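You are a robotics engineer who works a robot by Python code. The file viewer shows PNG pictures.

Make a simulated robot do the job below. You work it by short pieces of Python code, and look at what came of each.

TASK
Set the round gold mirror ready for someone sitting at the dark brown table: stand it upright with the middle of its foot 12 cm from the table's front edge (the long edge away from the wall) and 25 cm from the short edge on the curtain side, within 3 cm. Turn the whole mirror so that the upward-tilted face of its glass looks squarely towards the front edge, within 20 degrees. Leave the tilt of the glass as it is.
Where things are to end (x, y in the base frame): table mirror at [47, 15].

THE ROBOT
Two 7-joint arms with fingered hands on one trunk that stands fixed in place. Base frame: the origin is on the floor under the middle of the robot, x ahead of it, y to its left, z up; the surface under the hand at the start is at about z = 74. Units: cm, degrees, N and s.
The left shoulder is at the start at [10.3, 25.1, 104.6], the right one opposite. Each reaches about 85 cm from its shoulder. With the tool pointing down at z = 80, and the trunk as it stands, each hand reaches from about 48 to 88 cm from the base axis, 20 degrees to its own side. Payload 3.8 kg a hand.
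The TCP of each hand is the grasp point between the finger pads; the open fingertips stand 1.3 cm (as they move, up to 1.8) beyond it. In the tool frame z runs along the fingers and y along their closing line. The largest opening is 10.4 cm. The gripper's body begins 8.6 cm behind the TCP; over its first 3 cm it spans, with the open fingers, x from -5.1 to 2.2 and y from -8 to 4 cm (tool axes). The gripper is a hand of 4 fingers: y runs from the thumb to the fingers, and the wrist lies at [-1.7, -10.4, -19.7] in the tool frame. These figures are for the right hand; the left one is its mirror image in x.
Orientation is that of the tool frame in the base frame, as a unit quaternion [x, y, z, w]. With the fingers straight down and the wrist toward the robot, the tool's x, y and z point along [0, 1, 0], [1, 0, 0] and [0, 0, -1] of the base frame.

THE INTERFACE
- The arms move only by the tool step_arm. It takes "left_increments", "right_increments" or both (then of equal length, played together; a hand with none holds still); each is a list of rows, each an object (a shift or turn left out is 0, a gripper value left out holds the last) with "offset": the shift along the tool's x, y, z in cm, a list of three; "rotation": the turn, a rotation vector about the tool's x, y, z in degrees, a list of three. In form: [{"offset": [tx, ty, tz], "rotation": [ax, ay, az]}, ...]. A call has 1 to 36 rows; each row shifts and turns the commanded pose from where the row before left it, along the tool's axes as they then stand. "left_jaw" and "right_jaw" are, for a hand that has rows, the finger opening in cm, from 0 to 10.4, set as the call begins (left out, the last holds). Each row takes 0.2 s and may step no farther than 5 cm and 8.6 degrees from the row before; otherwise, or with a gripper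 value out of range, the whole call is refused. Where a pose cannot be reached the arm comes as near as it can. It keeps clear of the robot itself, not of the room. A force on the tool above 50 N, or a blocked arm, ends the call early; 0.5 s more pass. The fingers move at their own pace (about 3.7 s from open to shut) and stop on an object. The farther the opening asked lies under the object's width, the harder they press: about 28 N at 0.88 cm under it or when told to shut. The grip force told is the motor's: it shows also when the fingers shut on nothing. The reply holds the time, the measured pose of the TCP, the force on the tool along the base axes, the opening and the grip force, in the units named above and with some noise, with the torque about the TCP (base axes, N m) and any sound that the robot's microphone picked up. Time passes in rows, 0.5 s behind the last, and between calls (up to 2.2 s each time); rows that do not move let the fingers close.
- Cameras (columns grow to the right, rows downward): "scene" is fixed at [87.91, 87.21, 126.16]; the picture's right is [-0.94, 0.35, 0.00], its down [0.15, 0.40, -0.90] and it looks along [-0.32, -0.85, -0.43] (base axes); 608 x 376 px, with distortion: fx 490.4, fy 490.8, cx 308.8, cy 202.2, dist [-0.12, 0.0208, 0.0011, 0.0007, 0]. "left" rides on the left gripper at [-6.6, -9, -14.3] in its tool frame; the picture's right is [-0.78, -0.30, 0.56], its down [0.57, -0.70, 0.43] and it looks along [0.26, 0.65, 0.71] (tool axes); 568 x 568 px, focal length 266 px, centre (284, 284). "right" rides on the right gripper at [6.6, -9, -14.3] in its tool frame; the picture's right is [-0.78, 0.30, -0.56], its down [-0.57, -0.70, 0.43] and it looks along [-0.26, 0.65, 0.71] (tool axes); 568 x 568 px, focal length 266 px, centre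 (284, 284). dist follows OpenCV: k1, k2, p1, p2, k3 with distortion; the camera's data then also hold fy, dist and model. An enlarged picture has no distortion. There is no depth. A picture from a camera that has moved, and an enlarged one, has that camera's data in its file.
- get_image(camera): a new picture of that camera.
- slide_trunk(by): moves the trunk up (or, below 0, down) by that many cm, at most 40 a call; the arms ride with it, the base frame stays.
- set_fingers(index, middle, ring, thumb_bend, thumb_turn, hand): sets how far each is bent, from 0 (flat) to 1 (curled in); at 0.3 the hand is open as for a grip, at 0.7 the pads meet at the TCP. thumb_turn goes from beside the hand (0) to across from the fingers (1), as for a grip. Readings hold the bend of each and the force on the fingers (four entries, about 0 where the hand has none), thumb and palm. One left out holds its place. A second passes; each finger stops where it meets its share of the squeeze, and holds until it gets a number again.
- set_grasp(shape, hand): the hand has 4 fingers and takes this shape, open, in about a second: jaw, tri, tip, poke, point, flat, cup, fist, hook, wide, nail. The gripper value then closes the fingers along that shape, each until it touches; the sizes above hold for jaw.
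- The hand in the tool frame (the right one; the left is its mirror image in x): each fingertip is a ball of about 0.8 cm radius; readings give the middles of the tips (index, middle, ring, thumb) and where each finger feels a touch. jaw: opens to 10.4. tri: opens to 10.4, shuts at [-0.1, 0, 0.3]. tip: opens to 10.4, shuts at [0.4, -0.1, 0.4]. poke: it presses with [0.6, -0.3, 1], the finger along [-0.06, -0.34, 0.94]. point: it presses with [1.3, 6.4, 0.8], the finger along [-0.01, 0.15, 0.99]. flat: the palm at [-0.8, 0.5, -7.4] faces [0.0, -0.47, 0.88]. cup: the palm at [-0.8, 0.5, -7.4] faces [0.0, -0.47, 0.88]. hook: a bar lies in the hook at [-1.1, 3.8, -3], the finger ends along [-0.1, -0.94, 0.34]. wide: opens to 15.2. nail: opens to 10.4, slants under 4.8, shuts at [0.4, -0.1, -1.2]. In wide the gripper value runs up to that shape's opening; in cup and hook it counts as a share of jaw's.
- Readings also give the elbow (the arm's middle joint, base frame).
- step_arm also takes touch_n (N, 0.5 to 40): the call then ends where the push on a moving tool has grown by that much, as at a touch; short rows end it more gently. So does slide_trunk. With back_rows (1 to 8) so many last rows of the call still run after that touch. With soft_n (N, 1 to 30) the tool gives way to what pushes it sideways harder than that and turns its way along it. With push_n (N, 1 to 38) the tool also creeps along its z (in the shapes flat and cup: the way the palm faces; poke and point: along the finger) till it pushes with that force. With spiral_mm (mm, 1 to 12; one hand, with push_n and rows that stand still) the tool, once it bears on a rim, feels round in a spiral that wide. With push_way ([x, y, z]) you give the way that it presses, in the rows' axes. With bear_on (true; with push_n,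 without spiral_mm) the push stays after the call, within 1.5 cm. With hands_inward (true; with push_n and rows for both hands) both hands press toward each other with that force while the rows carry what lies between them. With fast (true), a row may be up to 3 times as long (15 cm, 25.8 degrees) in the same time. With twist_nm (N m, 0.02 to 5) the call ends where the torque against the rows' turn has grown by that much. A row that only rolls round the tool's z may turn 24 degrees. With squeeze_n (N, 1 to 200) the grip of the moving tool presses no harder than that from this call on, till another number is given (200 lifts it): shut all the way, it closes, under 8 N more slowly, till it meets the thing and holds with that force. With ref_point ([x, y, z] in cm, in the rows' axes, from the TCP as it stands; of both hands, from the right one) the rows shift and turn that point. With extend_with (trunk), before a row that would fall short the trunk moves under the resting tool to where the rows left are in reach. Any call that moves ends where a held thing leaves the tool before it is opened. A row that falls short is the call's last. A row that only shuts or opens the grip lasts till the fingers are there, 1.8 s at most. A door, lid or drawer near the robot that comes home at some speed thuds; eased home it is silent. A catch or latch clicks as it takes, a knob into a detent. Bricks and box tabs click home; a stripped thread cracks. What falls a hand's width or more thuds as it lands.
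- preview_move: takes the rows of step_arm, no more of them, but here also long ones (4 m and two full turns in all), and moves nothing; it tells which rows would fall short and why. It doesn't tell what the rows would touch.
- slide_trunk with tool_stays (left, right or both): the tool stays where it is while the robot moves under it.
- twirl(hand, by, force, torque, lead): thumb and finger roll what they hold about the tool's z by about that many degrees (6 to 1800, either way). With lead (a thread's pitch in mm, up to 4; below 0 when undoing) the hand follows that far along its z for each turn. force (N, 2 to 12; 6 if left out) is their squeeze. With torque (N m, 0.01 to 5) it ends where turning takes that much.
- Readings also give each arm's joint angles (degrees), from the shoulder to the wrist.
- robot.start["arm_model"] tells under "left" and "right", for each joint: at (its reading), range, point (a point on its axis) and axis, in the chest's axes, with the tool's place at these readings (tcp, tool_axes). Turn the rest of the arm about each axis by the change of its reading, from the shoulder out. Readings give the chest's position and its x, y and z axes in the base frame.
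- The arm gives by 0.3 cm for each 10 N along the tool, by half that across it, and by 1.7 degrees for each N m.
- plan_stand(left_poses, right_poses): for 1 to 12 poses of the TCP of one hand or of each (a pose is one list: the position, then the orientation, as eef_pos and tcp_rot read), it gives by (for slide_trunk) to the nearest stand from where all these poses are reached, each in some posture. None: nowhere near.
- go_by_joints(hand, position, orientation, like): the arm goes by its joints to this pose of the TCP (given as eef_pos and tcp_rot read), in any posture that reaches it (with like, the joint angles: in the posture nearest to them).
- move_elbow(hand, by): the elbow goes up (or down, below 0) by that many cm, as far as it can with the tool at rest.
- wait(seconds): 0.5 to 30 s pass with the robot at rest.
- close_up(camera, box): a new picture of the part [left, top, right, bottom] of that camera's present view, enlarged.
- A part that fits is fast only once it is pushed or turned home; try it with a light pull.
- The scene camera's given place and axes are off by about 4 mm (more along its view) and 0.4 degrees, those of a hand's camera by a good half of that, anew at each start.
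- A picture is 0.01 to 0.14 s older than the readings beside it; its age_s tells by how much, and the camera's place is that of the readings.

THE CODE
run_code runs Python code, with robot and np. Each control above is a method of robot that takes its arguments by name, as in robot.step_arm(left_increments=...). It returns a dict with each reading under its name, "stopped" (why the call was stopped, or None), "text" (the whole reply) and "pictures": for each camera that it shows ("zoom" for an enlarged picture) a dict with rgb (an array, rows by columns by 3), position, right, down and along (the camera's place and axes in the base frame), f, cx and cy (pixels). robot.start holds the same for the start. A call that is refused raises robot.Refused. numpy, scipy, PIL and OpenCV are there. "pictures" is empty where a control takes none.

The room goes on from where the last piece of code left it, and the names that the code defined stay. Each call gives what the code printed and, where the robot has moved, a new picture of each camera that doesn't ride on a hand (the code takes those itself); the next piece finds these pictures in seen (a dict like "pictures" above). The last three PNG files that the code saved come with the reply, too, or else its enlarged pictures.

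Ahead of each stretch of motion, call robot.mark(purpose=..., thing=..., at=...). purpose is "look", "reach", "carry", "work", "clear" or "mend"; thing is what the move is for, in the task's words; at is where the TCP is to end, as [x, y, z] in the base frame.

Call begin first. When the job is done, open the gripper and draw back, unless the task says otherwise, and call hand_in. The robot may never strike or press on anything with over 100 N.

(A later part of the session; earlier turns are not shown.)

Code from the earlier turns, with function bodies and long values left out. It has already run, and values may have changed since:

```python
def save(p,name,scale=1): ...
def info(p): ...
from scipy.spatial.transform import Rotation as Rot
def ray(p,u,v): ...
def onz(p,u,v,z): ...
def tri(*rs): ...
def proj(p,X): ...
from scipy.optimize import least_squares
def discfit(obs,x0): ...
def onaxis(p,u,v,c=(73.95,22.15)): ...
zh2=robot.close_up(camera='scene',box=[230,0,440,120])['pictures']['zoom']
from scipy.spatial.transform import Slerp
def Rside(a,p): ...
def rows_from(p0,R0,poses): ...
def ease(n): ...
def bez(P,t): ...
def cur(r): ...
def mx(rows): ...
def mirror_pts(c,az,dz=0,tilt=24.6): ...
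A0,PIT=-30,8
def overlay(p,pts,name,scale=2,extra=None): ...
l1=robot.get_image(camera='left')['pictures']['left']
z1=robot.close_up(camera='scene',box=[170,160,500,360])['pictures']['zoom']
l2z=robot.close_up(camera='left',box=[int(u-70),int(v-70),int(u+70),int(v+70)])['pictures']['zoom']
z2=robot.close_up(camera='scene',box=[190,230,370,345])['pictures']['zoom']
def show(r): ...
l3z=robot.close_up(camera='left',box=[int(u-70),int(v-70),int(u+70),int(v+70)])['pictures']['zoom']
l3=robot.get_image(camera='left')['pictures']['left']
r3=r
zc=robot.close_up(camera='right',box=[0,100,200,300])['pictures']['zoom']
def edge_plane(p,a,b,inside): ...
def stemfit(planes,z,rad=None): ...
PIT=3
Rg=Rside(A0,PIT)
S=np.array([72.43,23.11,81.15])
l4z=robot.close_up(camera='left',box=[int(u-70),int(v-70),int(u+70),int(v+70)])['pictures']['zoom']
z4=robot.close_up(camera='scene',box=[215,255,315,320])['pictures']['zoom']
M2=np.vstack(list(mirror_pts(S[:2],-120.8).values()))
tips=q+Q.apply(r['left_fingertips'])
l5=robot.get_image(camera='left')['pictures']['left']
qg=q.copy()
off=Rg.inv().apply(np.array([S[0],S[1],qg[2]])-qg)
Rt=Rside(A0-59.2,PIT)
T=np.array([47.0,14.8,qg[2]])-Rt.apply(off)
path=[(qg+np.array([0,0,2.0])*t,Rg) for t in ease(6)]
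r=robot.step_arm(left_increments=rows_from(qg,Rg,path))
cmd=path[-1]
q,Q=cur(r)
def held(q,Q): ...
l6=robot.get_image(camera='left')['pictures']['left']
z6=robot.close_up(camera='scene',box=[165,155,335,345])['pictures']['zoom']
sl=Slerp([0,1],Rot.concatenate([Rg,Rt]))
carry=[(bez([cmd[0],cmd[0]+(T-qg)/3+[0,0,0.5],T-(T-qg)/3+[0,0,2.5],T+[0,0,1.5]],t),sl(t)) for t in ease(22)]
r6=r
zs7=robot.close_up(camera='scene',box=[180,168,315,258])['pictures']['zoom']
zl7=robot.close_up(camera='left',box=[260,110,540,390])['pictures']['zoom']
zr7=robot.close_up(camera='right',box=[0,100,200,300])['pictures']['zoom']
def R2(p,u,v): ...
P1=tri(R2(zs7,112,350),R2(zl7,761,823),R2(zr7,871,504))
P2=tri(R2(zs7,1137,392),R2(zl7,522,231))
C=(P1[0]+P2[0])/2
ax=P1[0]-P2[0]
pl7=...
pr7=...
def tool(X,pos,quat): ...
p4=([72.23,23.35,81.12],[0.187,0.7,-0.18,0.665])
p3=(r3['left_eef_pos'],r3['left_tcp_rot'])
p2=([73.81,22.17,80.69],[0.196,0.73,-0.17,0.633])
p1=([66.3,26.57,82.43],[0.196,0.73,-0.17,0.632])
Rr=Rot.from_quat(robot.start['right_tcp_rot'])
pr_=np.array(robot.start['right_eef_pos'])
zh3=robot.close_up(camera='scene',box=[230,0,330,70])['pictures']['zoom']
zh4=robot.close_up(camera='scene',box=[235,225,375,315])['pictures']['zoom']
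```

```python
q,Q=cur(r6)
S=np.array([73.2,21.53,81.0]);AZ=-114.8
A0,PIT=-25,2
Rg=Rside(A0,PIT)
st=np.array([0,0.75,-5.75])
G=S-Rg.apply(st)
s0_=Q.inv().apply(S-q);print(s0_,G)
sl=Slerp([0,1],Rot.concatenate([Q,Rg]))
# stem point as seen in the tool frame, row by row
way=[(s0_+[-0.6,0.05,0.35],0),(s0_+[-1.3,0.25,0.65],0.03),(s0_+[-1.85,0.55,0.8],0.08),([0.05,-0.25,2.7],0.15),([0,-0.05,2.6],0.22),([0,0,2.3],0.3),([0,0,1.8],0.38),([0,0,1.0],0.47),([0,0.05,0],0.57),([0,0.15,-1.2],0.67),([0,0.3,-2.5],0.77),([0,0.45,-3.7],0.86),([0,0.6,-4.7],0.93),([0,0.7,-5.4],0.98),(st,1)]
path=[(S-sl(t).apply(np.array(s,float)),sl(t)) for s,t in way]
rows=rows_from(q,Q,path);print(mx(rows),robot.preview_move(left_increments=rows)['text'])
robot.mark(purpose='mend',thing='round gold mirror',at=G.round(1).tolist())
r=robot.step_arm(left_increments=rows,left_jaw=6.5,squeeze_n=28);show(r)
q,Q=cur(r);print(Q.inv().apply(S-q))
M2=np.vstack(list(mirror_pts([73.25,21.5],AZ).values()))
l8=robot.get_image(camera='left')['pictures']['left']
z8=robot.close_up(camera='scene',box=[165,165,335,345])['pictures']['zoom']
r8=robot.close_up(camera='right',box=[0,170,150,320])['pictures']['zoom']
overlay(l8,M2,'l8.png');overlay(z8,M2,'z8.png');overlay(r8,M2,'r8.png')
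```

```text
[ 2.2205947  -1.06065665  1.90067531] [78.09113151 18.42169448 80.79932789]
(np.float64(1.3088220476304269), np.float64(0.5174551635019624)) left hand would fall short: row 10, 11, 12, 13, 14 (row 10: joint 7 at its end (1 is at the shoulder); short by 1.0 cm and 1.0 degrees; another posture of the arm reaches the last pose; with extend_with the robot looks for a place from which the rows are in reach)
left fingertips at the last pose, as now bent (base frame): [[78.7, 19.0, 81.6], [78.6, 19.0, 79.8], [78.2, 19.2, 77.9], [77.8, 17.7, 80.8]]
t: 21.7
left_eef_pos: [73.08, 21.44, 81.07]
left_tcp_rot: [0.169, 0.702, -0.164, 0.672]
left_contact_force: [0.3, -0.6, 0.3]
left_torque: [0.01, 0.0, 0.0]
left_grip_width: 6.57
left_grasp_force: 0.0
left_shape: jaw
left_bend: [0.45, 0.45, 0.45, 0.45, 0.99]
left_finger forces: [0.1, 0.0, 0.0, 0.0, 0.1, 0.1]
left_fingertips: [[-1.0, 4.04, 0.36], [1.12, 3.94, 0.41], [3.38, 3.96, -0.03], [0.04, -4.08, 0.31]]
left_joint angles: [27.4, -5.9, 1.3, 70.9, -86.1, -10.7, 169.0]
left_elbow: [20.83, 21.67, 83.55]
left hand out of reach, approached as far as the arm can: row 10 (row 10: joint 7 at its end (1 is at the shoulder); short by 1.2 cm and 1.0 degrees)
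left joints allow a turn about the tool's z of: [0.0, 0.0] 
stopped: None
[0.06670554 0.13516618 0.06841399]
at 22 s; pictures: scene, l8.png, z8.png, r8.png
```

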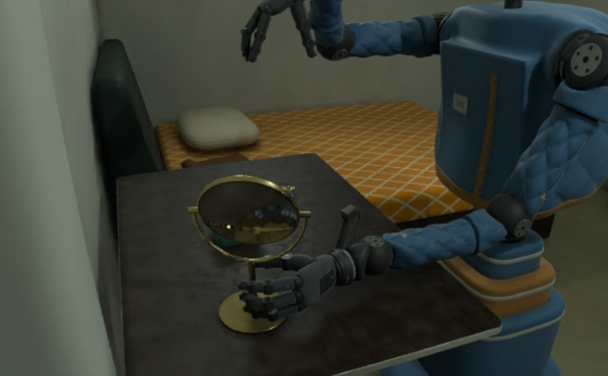

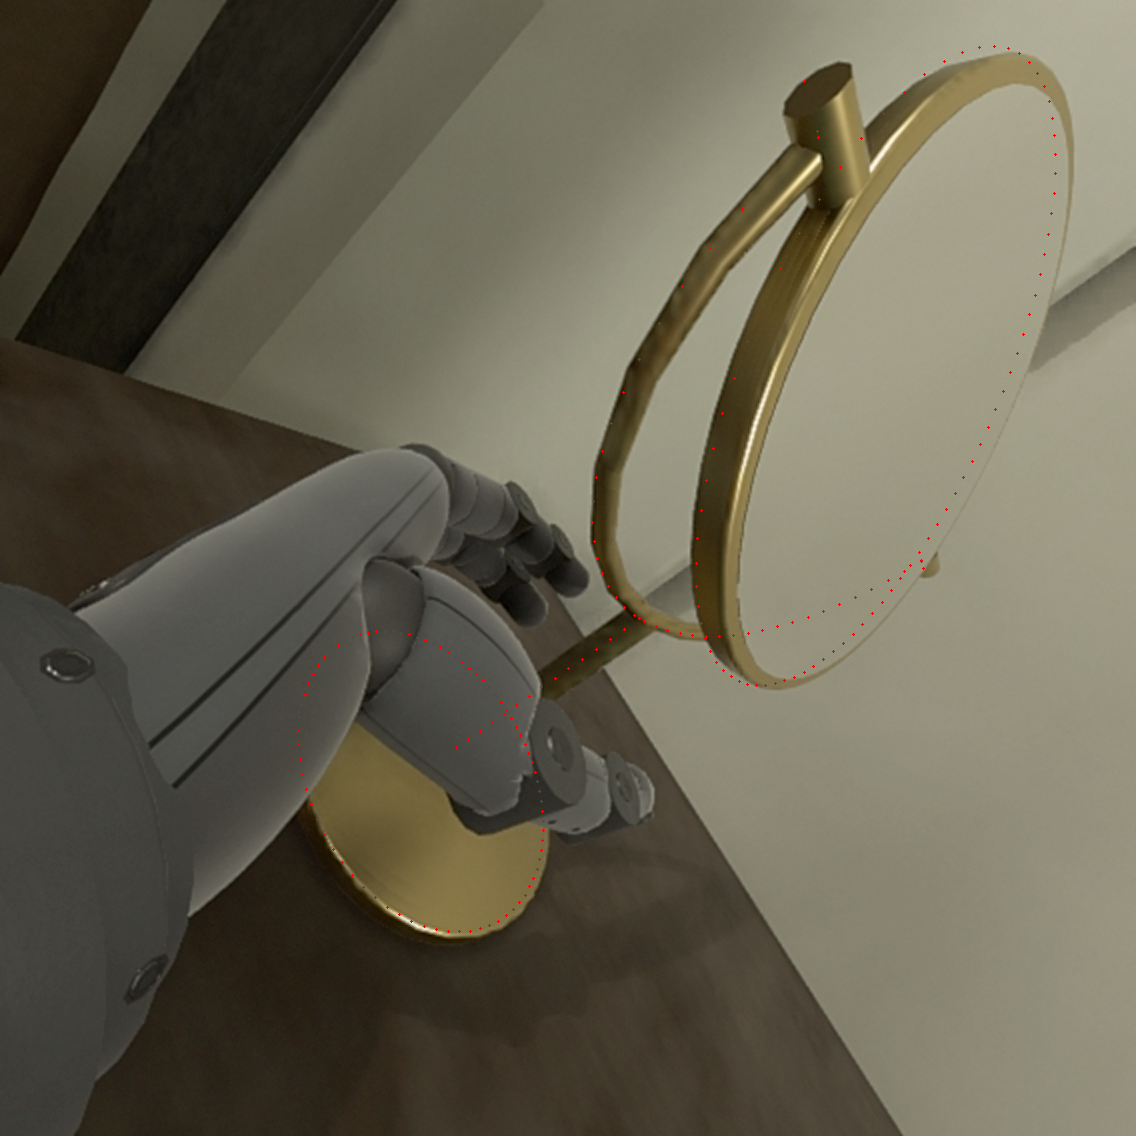

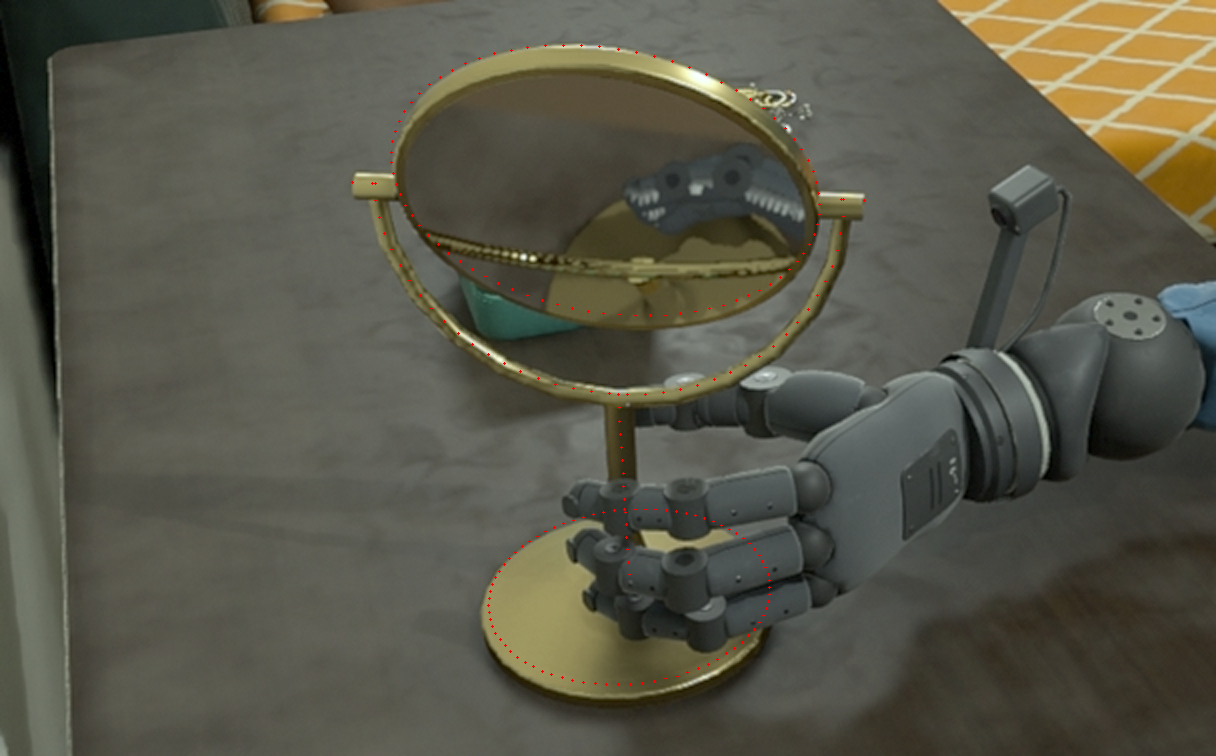

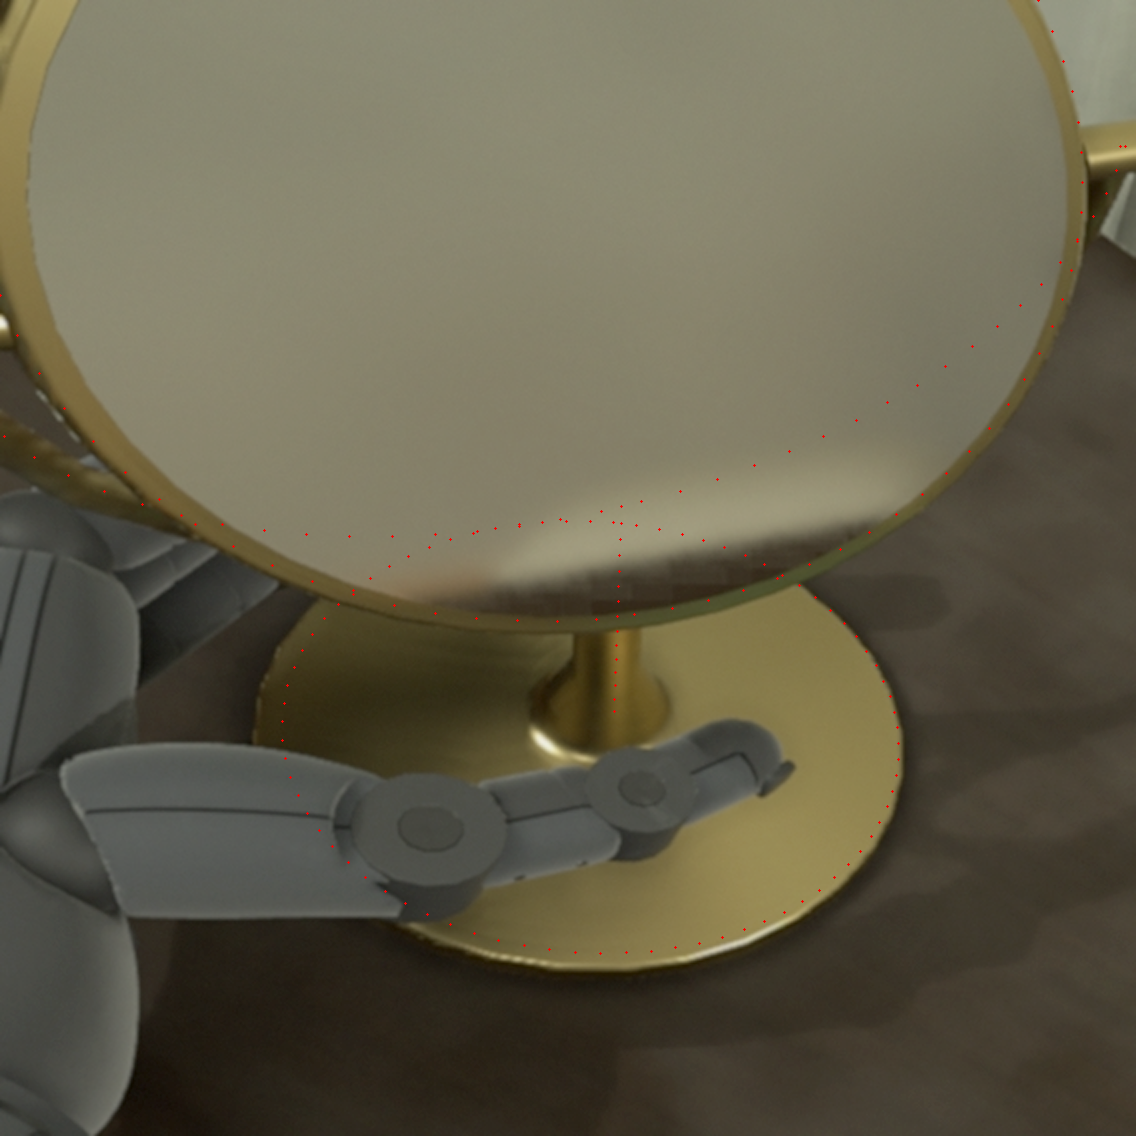

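```python
r8r=r
am=robot.start['arm_model']['left']
def fk(j,rr):
    R=Rot.identity();t=np.zeros(3);pts=[];axs=[]
    for i in range(7):
        p=np.array(am['point'][i]);a=np.array(am['axis'][i]);a/=np.linalg.norm(a)
        pts.append(R.apply(p)+t);axs.append(R.apply(a))
        Ri=Rot.from_rotvec(a*np.radians(j[i]-am['at'][i]))
        t=R.apply(p-Ri.apply(p))+t;R=R*Ri
    Cm=Rot.from_matrix(np.array(rr['chest axes']).T);c=np.array(rr['chest position'])
    return c+Cm.apply(R.apply(am['tcp'])+t),Cm*R*Rot.from_matrix(np.array(am['tool_axes']).T),c+Cm.apply(pts),Cm.apply(axs)
j0=np.array(r['left_joint angles'])
p_,R_,pts,axs=fk(j0,r);print(p_,q,np.degrees((R_.inv()*Q).as_rotvec()));print(pts.round(1));print(axs.round(3))
def azel(v): return np.degrees([np.arctan2(v[1],v[0]),np.arcsin(v[2])]).round(1)
print('forearm',azel(-axs[4]),'hand',azel(-axs[6]),'tool z',azel(Q.apply([0,0,1])), R_.inv().apply(-axs[6]))
dp=q-p_
def ik(p,R,j,rr,w=0.02):
    def res(x):
        a,b,_,_=fk(x,rr);return np.r_[(a+dp-p)*3,np.degrees((R.inv()*b).as_rotvec()),w*(x-j)*np.array([1,3,3,1,.1,.1,.1])]
    return least_squares(res,j).x
for s in ([0,0.1,0],[0,0.2,-1.5],[0,0.4,-3],st):
  for a in (-27,-33,-38,-43):
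    Rx=Rside(a,2);j=ik(S-Rx.apply(s),Rx,j0,r);_,_,pp,aa=fk(j,r);print(s,a,j.round(0),azel(-aa[4]),azel(-aa[6]))
```

```text
[72.71115229 21.4384295  81.36889612] [73.08 21.44 81.07] [ 0.06442768  0.18000138 -0.10205568]
[[  7.4  18.1 112.8]
 [  7.4  25.  112.8]
 [ 10.5  24.1 103.7]
 [ 20.7  21.8  83.5]
 [ 30.2  21.4  80.5]
 [ 50.4  21.2  80.5]
 [ 55.8  22.1  80.3]]
[[ 0.    -1.    -0.001]
 [ 0.945 -0.     0.327]
 [-0.325  0.102  0.94 ]
 [-0.012 -0.995  0.104]
 [-1.     0.012  0.001]
 [-0.003 -0.171 -0.985]
 [-0.985 -0.171  0.033]]
forearm [-0.7 -0. ] hand [ 9.8 -1.9] tool z [-27.3  -2.5] [-5.89811280e-06  6.01845809e-01  7.98612311e-01]
[0, 0.1, 0] -27 [ 28.  -6.   1.  70. -90. -11. 173.] [-0.8 -0.5] [10.  -1.6]
[0, 0.1, 0] -33 [ 28.  -4.   3.  70. -71.  -3. 155.] [ 1.1 -0.3] [ 4.  -1.6]
[0, 0.1, 0] -38 [  28.   -2.    4.   70. -110.    4.  195.] [ 2.9 -0.5] [-1.  -1.6]
[0, 0.1, 0] -43 [ 29.  -0.   5.  68. -96.  10. 183.] [ 4.3 -0.9] [-6.  -1.6]
[0, 0.2, -1.5] -27 [ 30.  -6.   1.  66. -98. -12. 181.] [-1.7 -2. ] [10.  -1.6]
[0, 0.2, -1.5] -33 [ 30.  -4.   2.  67. -96.  -4. 180.] [ 0.2 -1.7] [ 4.  -1.6]
[0, 0.2, -1.5] -38 [ 31.  -3.   3.  66. -91.   3. 176.] [ 1.7 -1.7] [-1.  -1.6]
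[0, 0.2, -1.5] -43 [ 31.  -1.   4.  65. -90.   9. 176.] [ 3.2 -2. ] [-6.  -1.6]
[0, 0.4, -3] -27 [  33.   -7.    1.   61. -105.  -13.  188.] [-2.8 -3.6] [10.  -1.6]
[0, 0.4, -3] -33 [  33.   -5.    2.   62. -112.   -5.  196.] [-1.  -3.2] [ 4.  -1.6]
[0, 0.4, -3] -38 [ 33.  -4.   3.  62. -56.   2. 140.] [ 0.9 -3.1] [-1.  -1.6]
[0, 0.4, -3] -43 [ 33.  -2.   3.  62. -82.   8. 167.] [ 2.1 -3.3] [-6.  -1.6]
[ 0.    0.75 -5.75] -27 [  39.   -8.    0.   51. -118.  -16.  201.] [-4.7 -7.5] [10.  -1.6]
[ 0.    0.75 -5.75] -33 [  38.   -6.    1.   54. -131.   -9.  214.] [-3.1 -6.6] [ 4.  -1.6]
[ 0.    0.75 -5.75] -38 [  38.   -5.    1.   55. -170.   -5.  255.] [-2.1 -6.1] [-1.  -1.6]
[ 0.    0.75 -5.75] -43 [ 38.  -4.   3.  55. -58.   7. 142.] [-0.1 -6. ] [-6.  -1.6]
at 22 s; pictures: none, as the robot has not moved
```

```python
A0,PIT=-50,2
Rg=Rside(A0,PIT);G=S-Rg.apply(st)
way=[(-28,3.8,0),(-29.5,5.5,-0.1),(-31.5,7,-0.2),(-34,8,-0.4),(-36.5,8.5,-0.65),(-39,8.5,-0.95),(-41.5,8.2,-1.3),(-44,7.5,-1.8),(-46,6.5,-2.4),(-47.7,5.3,-3.1),(-49,4.1,-3.9),(-49.7,3.1,-4.7),(-50,2.4,-5.4),(-50,2,-5.75)]
path=[(S-Rside(a,p).apply([0,0.12+0.63*z/-5.75,z]),Rside(a,p)) for a,p,z in way]
j=j0.copy()
for p_,R_ in path:
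    j=ik(p_,R_,j,r);print(j.round(0))
rows=rows_from(q,Q,path)
dA=-180-AZ
Rt=Rside(A0+dA,PIT);St=np.array([47,14.8,S[2]]);T=St-Rt.apply(st)
rest=[(G+[0,0,2],Rg)]+[(S+(St-S)*t+[0,0,2]-Rside(A0+dA*t,PIT).apply(st),Rside(A0+dA*t,PIT)) for t in np.linspace(0.1,1,10)]+[(T,Rt),(T-Rt.apply([0,0,9])+[0,0,0.5],Rt),(T-Rt.apply([0,0,20])+[0,0,3],Rt)]
print(robot.preview_move(left_increments=rows)['text'])
print((G+Rg.apply(r['left_fingertips'])).round(1))
print(robot.preview_move(left_increments=rows_from(q,Q,path+rest))['text'])
```

```text
[ 27.  -6.   1.  72. -74. -10. 156.]
[ 27.  -5.   2.  73. -55. -10. 137.]
[ 28.  -5.   2.  74. -36. -10. 117.]
[ 28.  -4.   2.  74. -16. -10.  97.]
[ 29.  -3.   3.  73.   2. -10.  79.]
[ 29.  -2.   3.  72.  19. -11.  62.]
[ 30.  -2.   4.  71.  36. -11.  47.]
[ 31.  -1.   4.  68.  52. -12.  31.]
[ 33.  -1.   4.  66.  65. -13.  18.]
[ 34.  -1.   4.  63.  77. -14.   7.]
[ 35.  -1.   4.  60.  87. -15.  -3.]
[ 37.  -1.   4.  57.  95. -15. -11.]
[ 38.  -1.   4.  55. 101. -16. -17.]
[ 38.  -2.   3.  54. 104. -15. -20.]
every row is in reach
left fingertips at the last pose, as now bent (base frame): [[79.7, 18.9, 81.7], [79.6, 19.0, 79.6], [79.3, 19.3, 77.4], [73.4, 13.8, 80.7]]
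[[79.7 18.9 81.8]
 [79.6 18.9 79.7]
 [79.3 19.3 77.4]
 [73.4 13.8 80.7]]
every row is in reach
left fingertips at the last pose, as now bent (base frame): [[55.8, 25.9, 85.4], [55.8, 26.0, 83.3], [56.0, 26.4, 81.1], [48.5, 29.5, 84.3]]
at 22 s; pictures: scene
```

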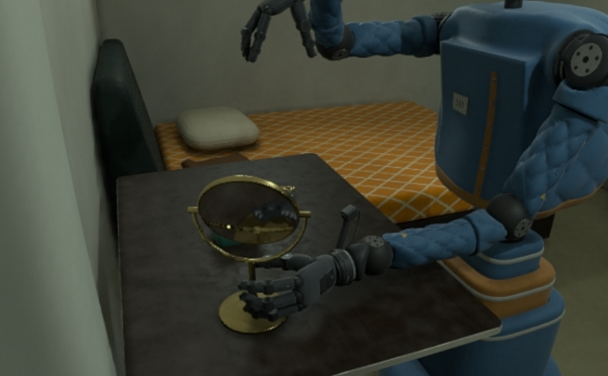

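```python
W=np.array([(-27.3,2.5,0.05)]+way);tt=np.linspace(0,len(W)-1,21)[1:]
W2=np.array([np.interp(tt,np.arange(len(W)),W[:,k]) for k in range(3)]).T
path=[(S-Rside(a,p).apply([0,0.12+0.63*z/-5.75,z]),Rside(a,p)) for a,p,z in W2]
rows=rows_from(q,Q,path)
pv=robot.preview_move(left_increments=rows_from(q,Q,path+rest))['text'];print(pv)
assert pv.startswith('every row')
robot.mark(purpose='mend',thing='round gold mirror',at=G.round(1).tolist())
r=robot.step_arm(left_increments=rows);show(r)
q,Q=cur(r);print(Q.inv().apply(S-q))
def views(Mx,tag,sbox=[165,165,335,345],rbox=[0,170,150,320]):
    l=robot.get_image(camera='left')['pictures']['left']
    z=robot.close_up(camera='scene',box=sbox)['pictures']['zoom']
    rr=robot.close_up(camera='right',box=rbox)['pictures']['zoom']
    overlay(l,Mx,f'l{tag}.png');overlay(z,Mx,f'z{tag}.png');overlay(rr,Mx,f'r{tag}.png');return l,z,rr
l9,z9,r9=views(M2,9)
```

```text
every row is in reach
left fingertips at the last pose, as now bent (base frame): [[55.8, 25.9, 85.4], [55.8, 26.0, 83.3], [56.0, 26.4, 81.1], [48.5, 29.5, 84.4]]
t: 26.2
left_eef_pos: [76.27, 16.53, 80.79]
left_tcp_rot: [0.303, 0.653, -0.292, 0.63]
left_contact_force: [1.1, 0.0, 0.5]
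left_torque: [0.04, 0.01, 0.03]
left_grip_width: 6.57
left_grasp_force: 0.0
left_shape: jaw
left_bend: [0.45, 0.45, 0.45, 0.45, 0.99]
left_finger forces: [0.0, 0.0, 0.0, 0.1, 0.0, 0.1]
left_fingertips: [[-1.0, 4.04, 0.36], [1.12, 3.94, 0.41], [3.38, 3.96, -0.03], [0.04, -4.08, 0.31]]
left_joint angles: [38.6, 5.4, -11.7, 54.4, -41.1, 8.3, 140.0]
left_elbow: [25.79, 27.27, 86.38]
left joints allow a turn about the tool's z of: [30.0, -50.0] 
stopped: None
[-4.54066547e-04  8.86562553e-01 -5.80370628e+00]
at 26 s; pictures: scene, l9.png, z9.png, r9.png
```

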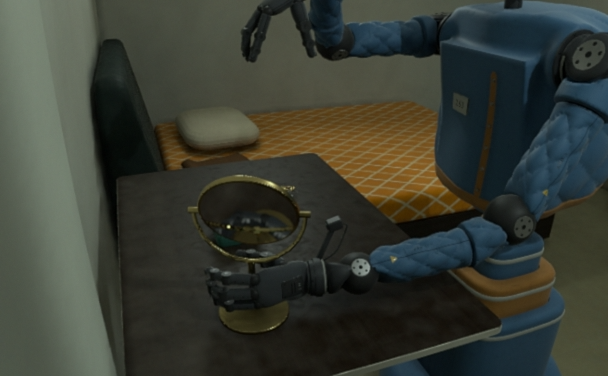

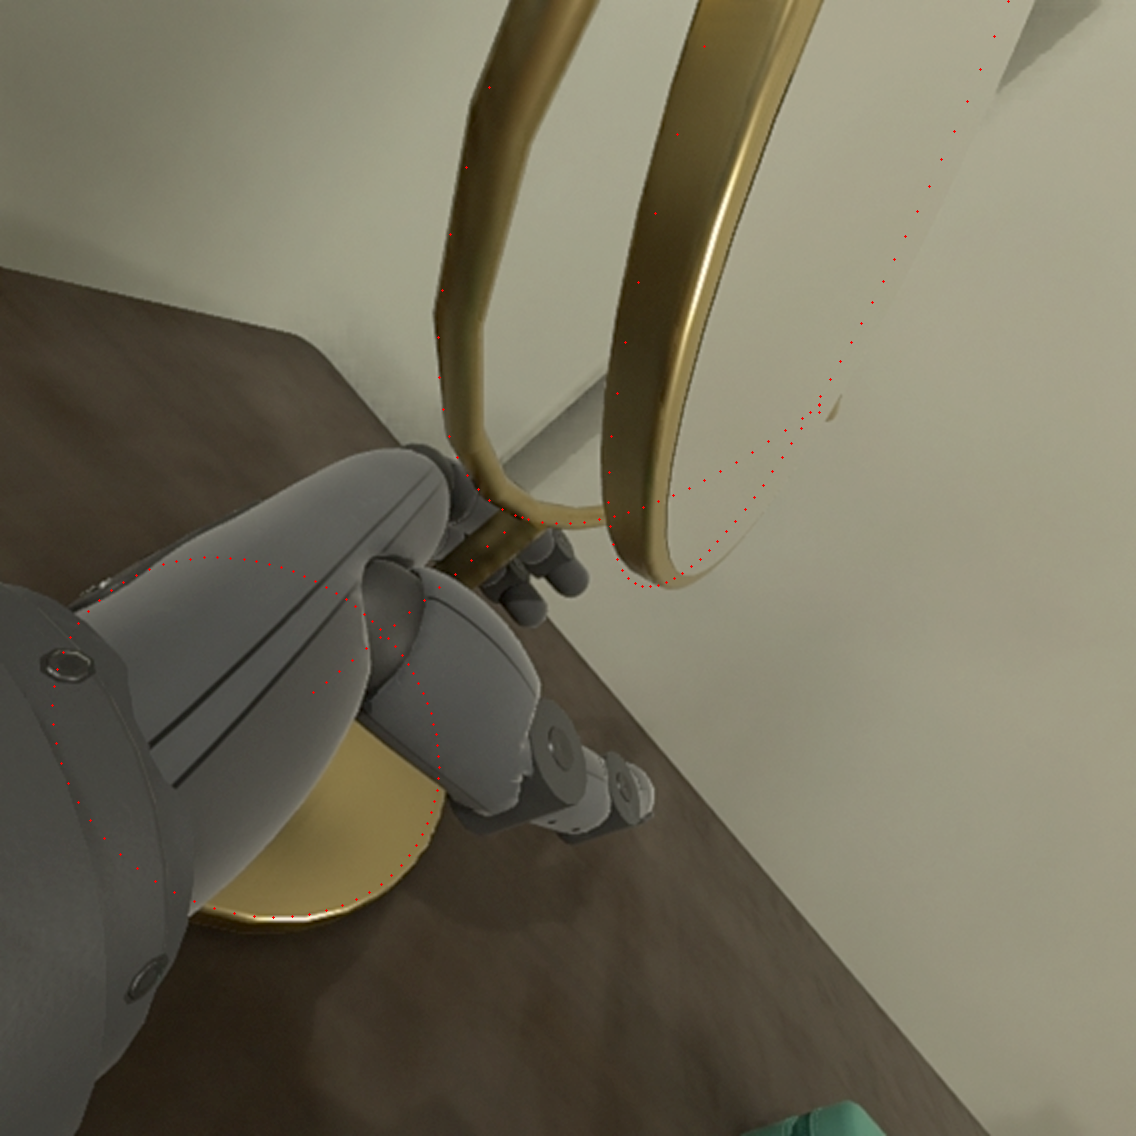

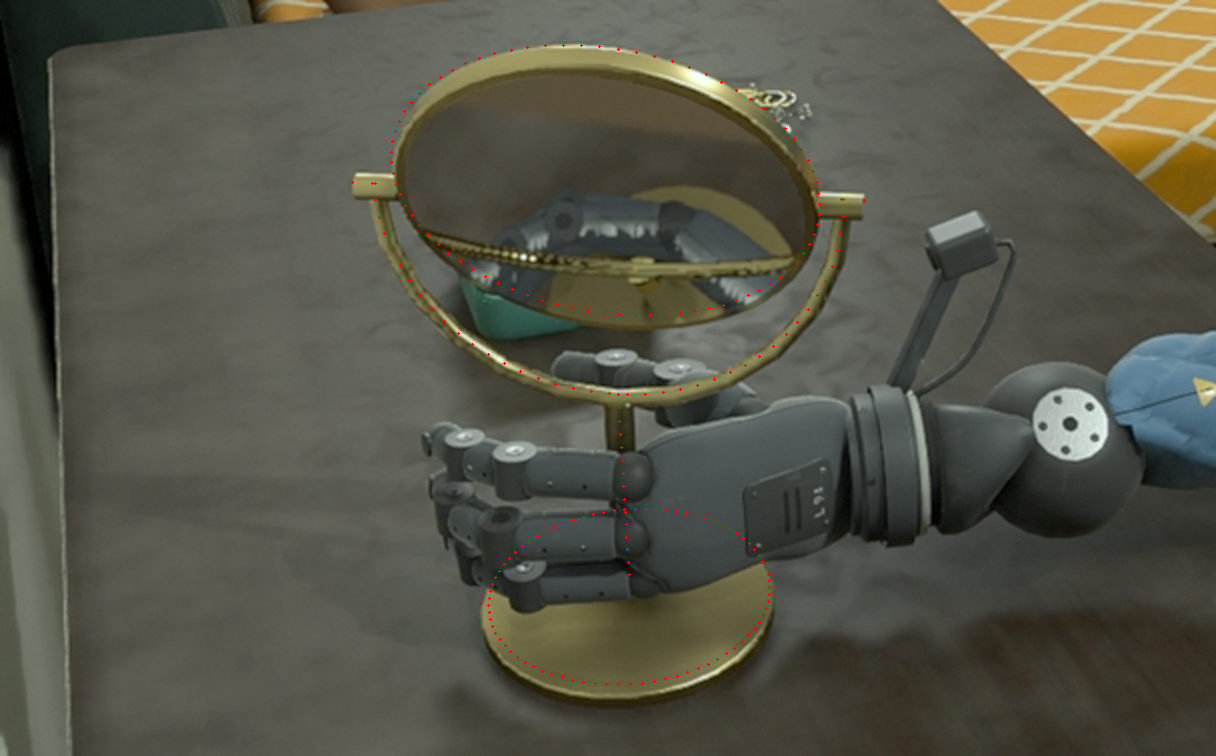

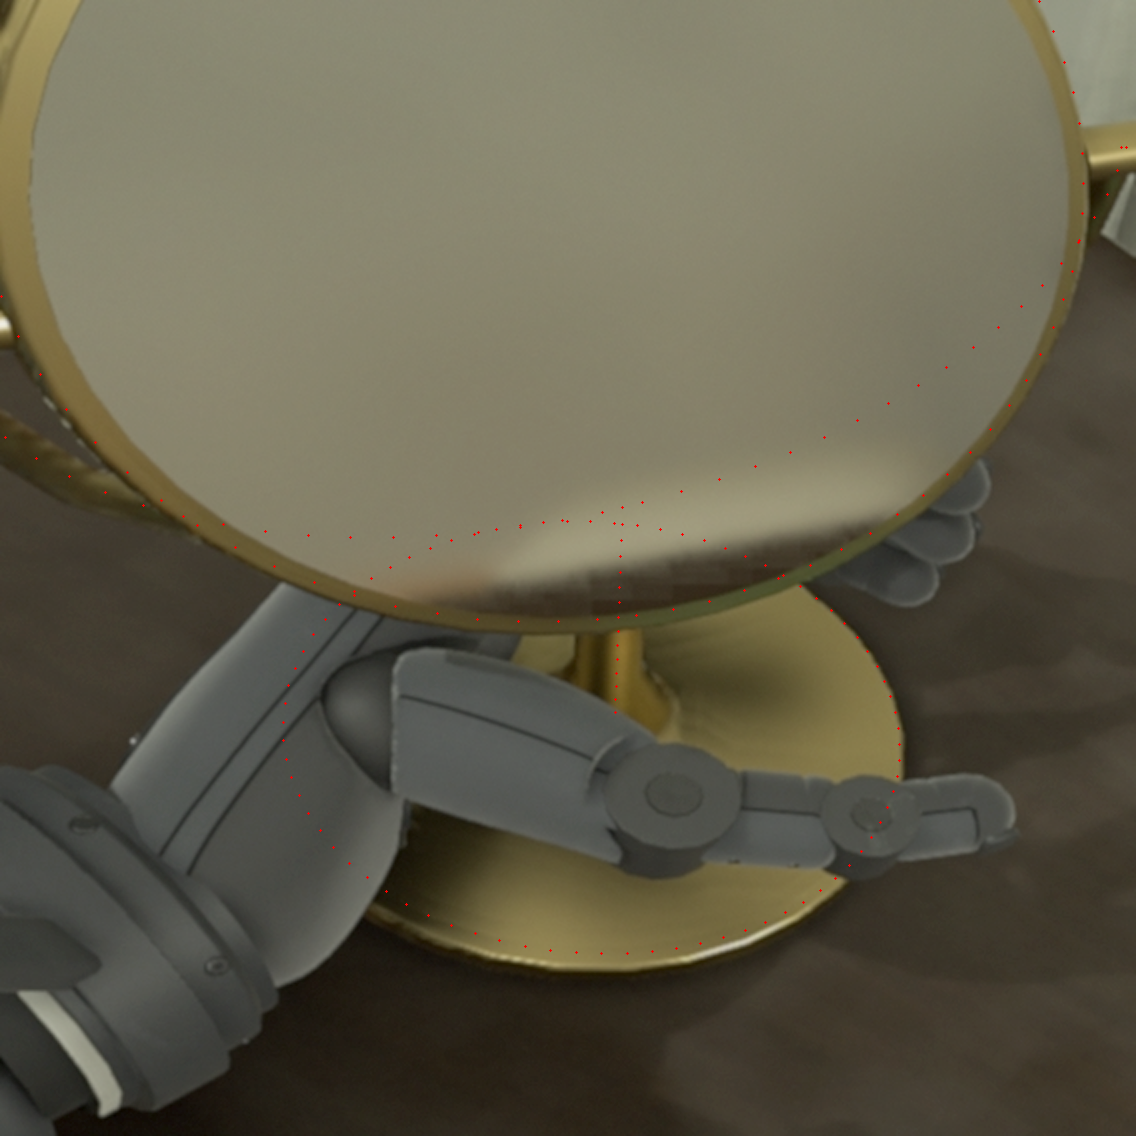

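```python
pv=robot.preview_move(left_increments=rows_from(G,Rg,rest))['text'];print(pv)
assert pv.startswith('every row')
r=robot.set_fingers(index=1,middle=1,ring=1,hand='left');show(r)
q,Q=cur(r)
l10,z10,r10=views(M2,10)
```

```text
every row is in reach
left fingertips at the last pose, as now bent (base frame): [[55.8, 25.9, 85.4], [55.8, 26.0, 83.3], [56.0, 26.4, 81.1], [48.5, 29.5, 84.4]]
t: 27.5
left_eef_pos: [76.14, 16.54, 80.73]
left_tcp_rot: [0.303, 0.653, -0.292, 0.63]
left_contact_force: [-0.1, 0.0, -0.4]
left_mean force: [0.14, -0.07, -0.29]
left_torque: [0.01, -0.02, -0.03]
left_grip_width: 2.19
left_grasp_force: 0.0
left_shape: fingers
left_bend: [0.78, 0.78, 0.77, 0.5, 0.99]
left_finger forces: [0.0, 0.0, 0.0, 0.0, 0.0, 0.0]
left_fingertips: [[-0.63, -0.66, -0.87], [1.18, -0.43, -1.3], [2.91, -0.52, -1.55], [0.04, -4.08, 0.31]]
left_joint angles: [38.4, 5.5, -11.8, 54.6, -41.1, 8.2, 140.0]
left_elbow: [26.0, 27.42, 86.59] 
stopped: None
at 27 s; pictures: scene, l10.png, z10.png, r10.png
```

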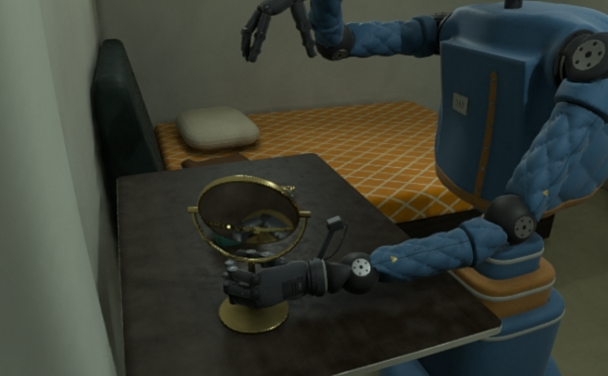

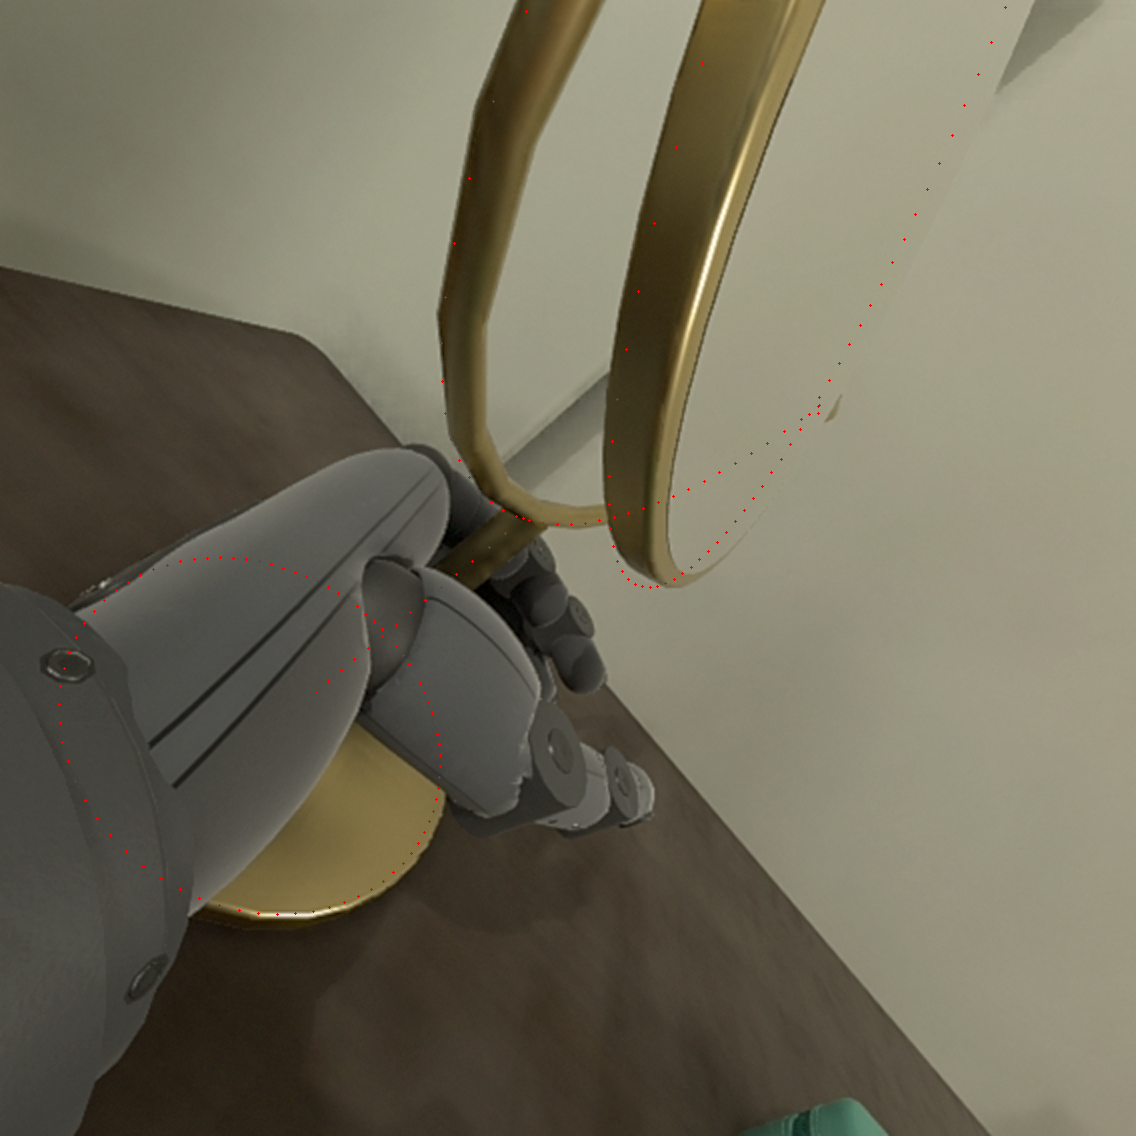

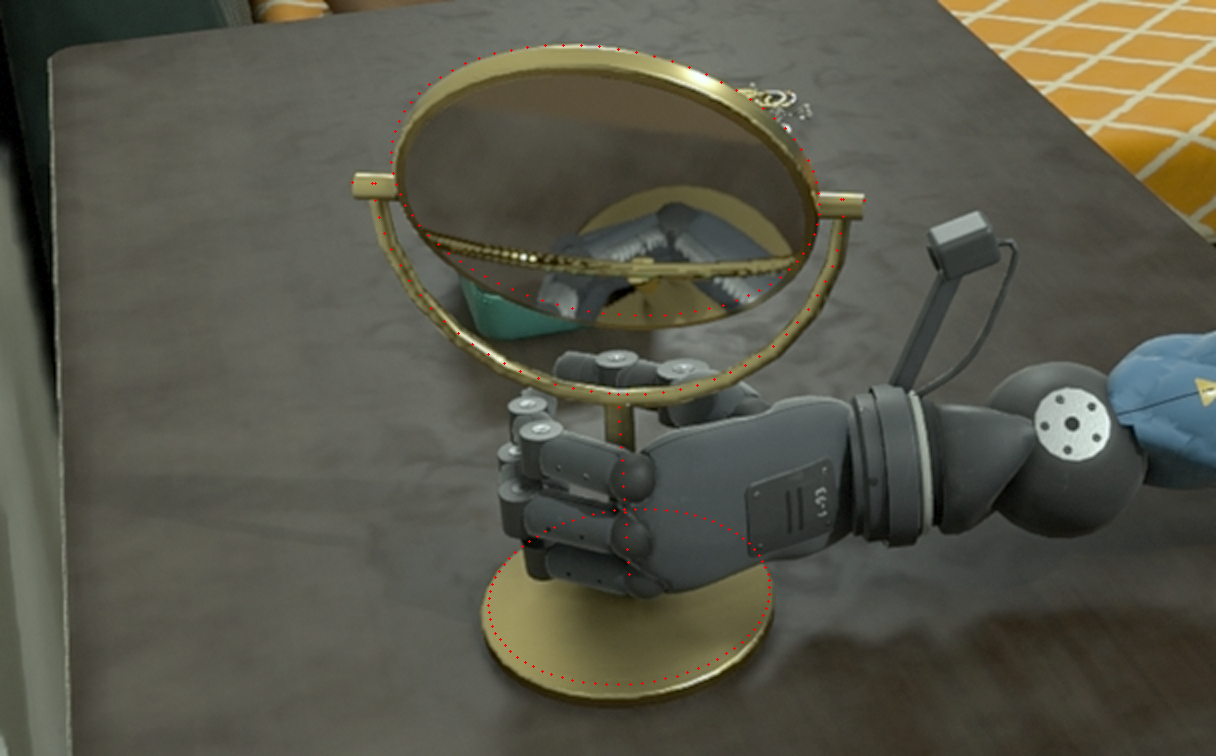

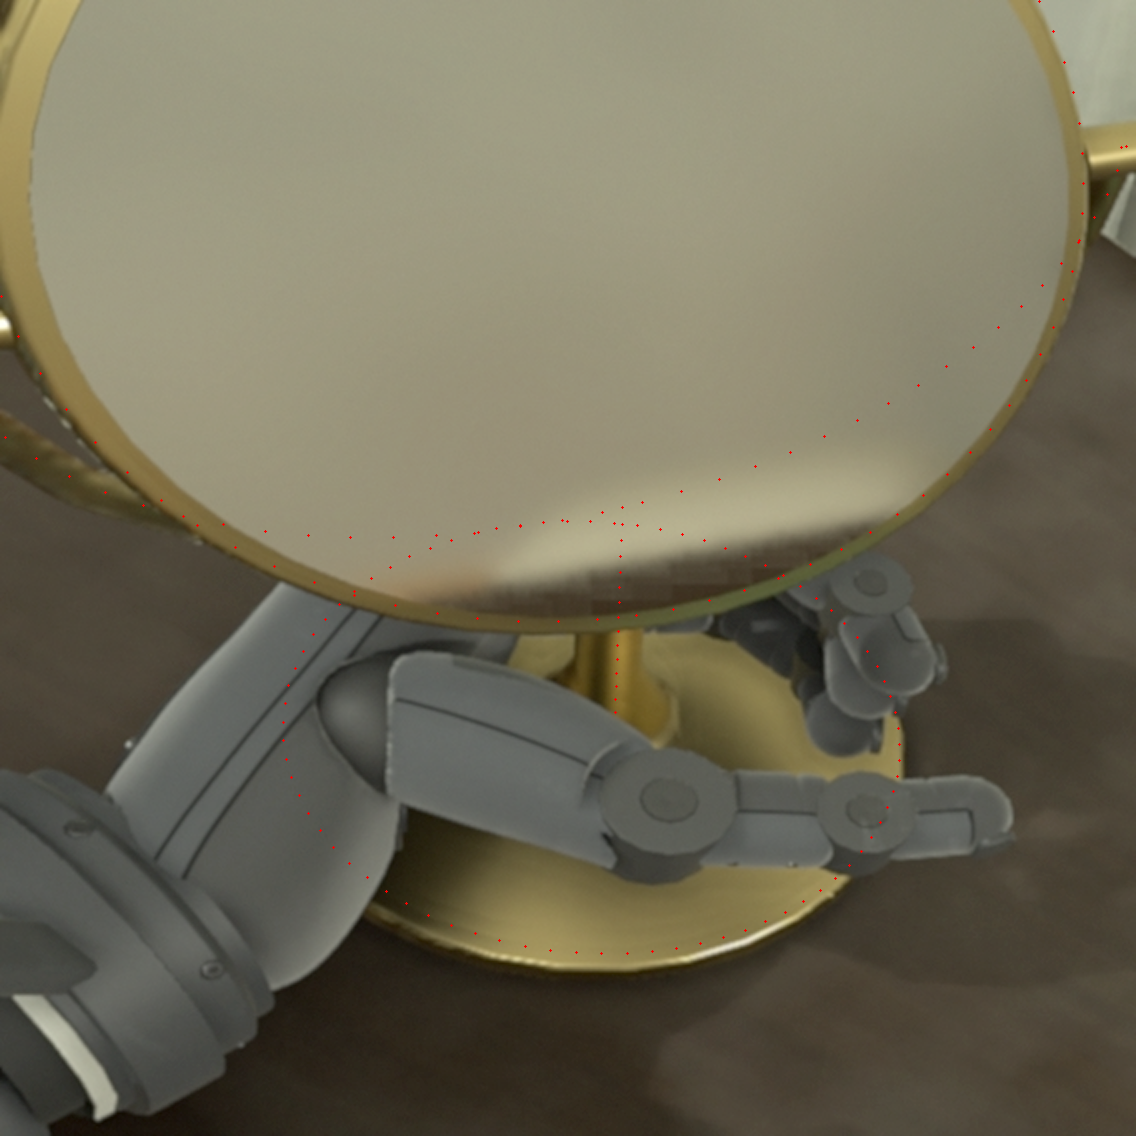

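```python
r=robot.wait(seconds=1.0);show(r)
q,Q=cur(r)
l10,z10,r10=views(M2,10)
```

```text
t: 28.5
left_eef_pos: [76.17, 16.55, 80.74]
left_tcp_rot: [0.304, 0.652, -0.293, 0.629]
left_contact_force: [1.5, 0.2, 0.1]
left_mean force: [1.21, 0.56, -0.05]
left_torque: [0.02, -0.07, -0.09]
left_grip_width: 2.32
left_grasp_force: 1.7
left_shape: fingers
left_bend: [0.86, 0.92, 0.93, 0.38, 0.99]
left_finger forces: [0.1, 0.0, 1.9, 0.0, 0.1, 0.0]
left_fingertips: [[-0.55, -1.76, -2.58], [1.12, -1.84, -3.99], [2.72, -2.39, -4.76], [0.04, -4.08, 0.31]]
left_touch: [-, -, [3.52, 1.23, -5.69], -]
left_joint angles: [38.5, 5.6, -11.8, 54.4, -41.1, 8.5, 140.0]
left_elbow: [26.0, 27.42, 86.59] 
stopped: None
at 29 s; pictures: scene, l10.png, z10.png, r10.png
```

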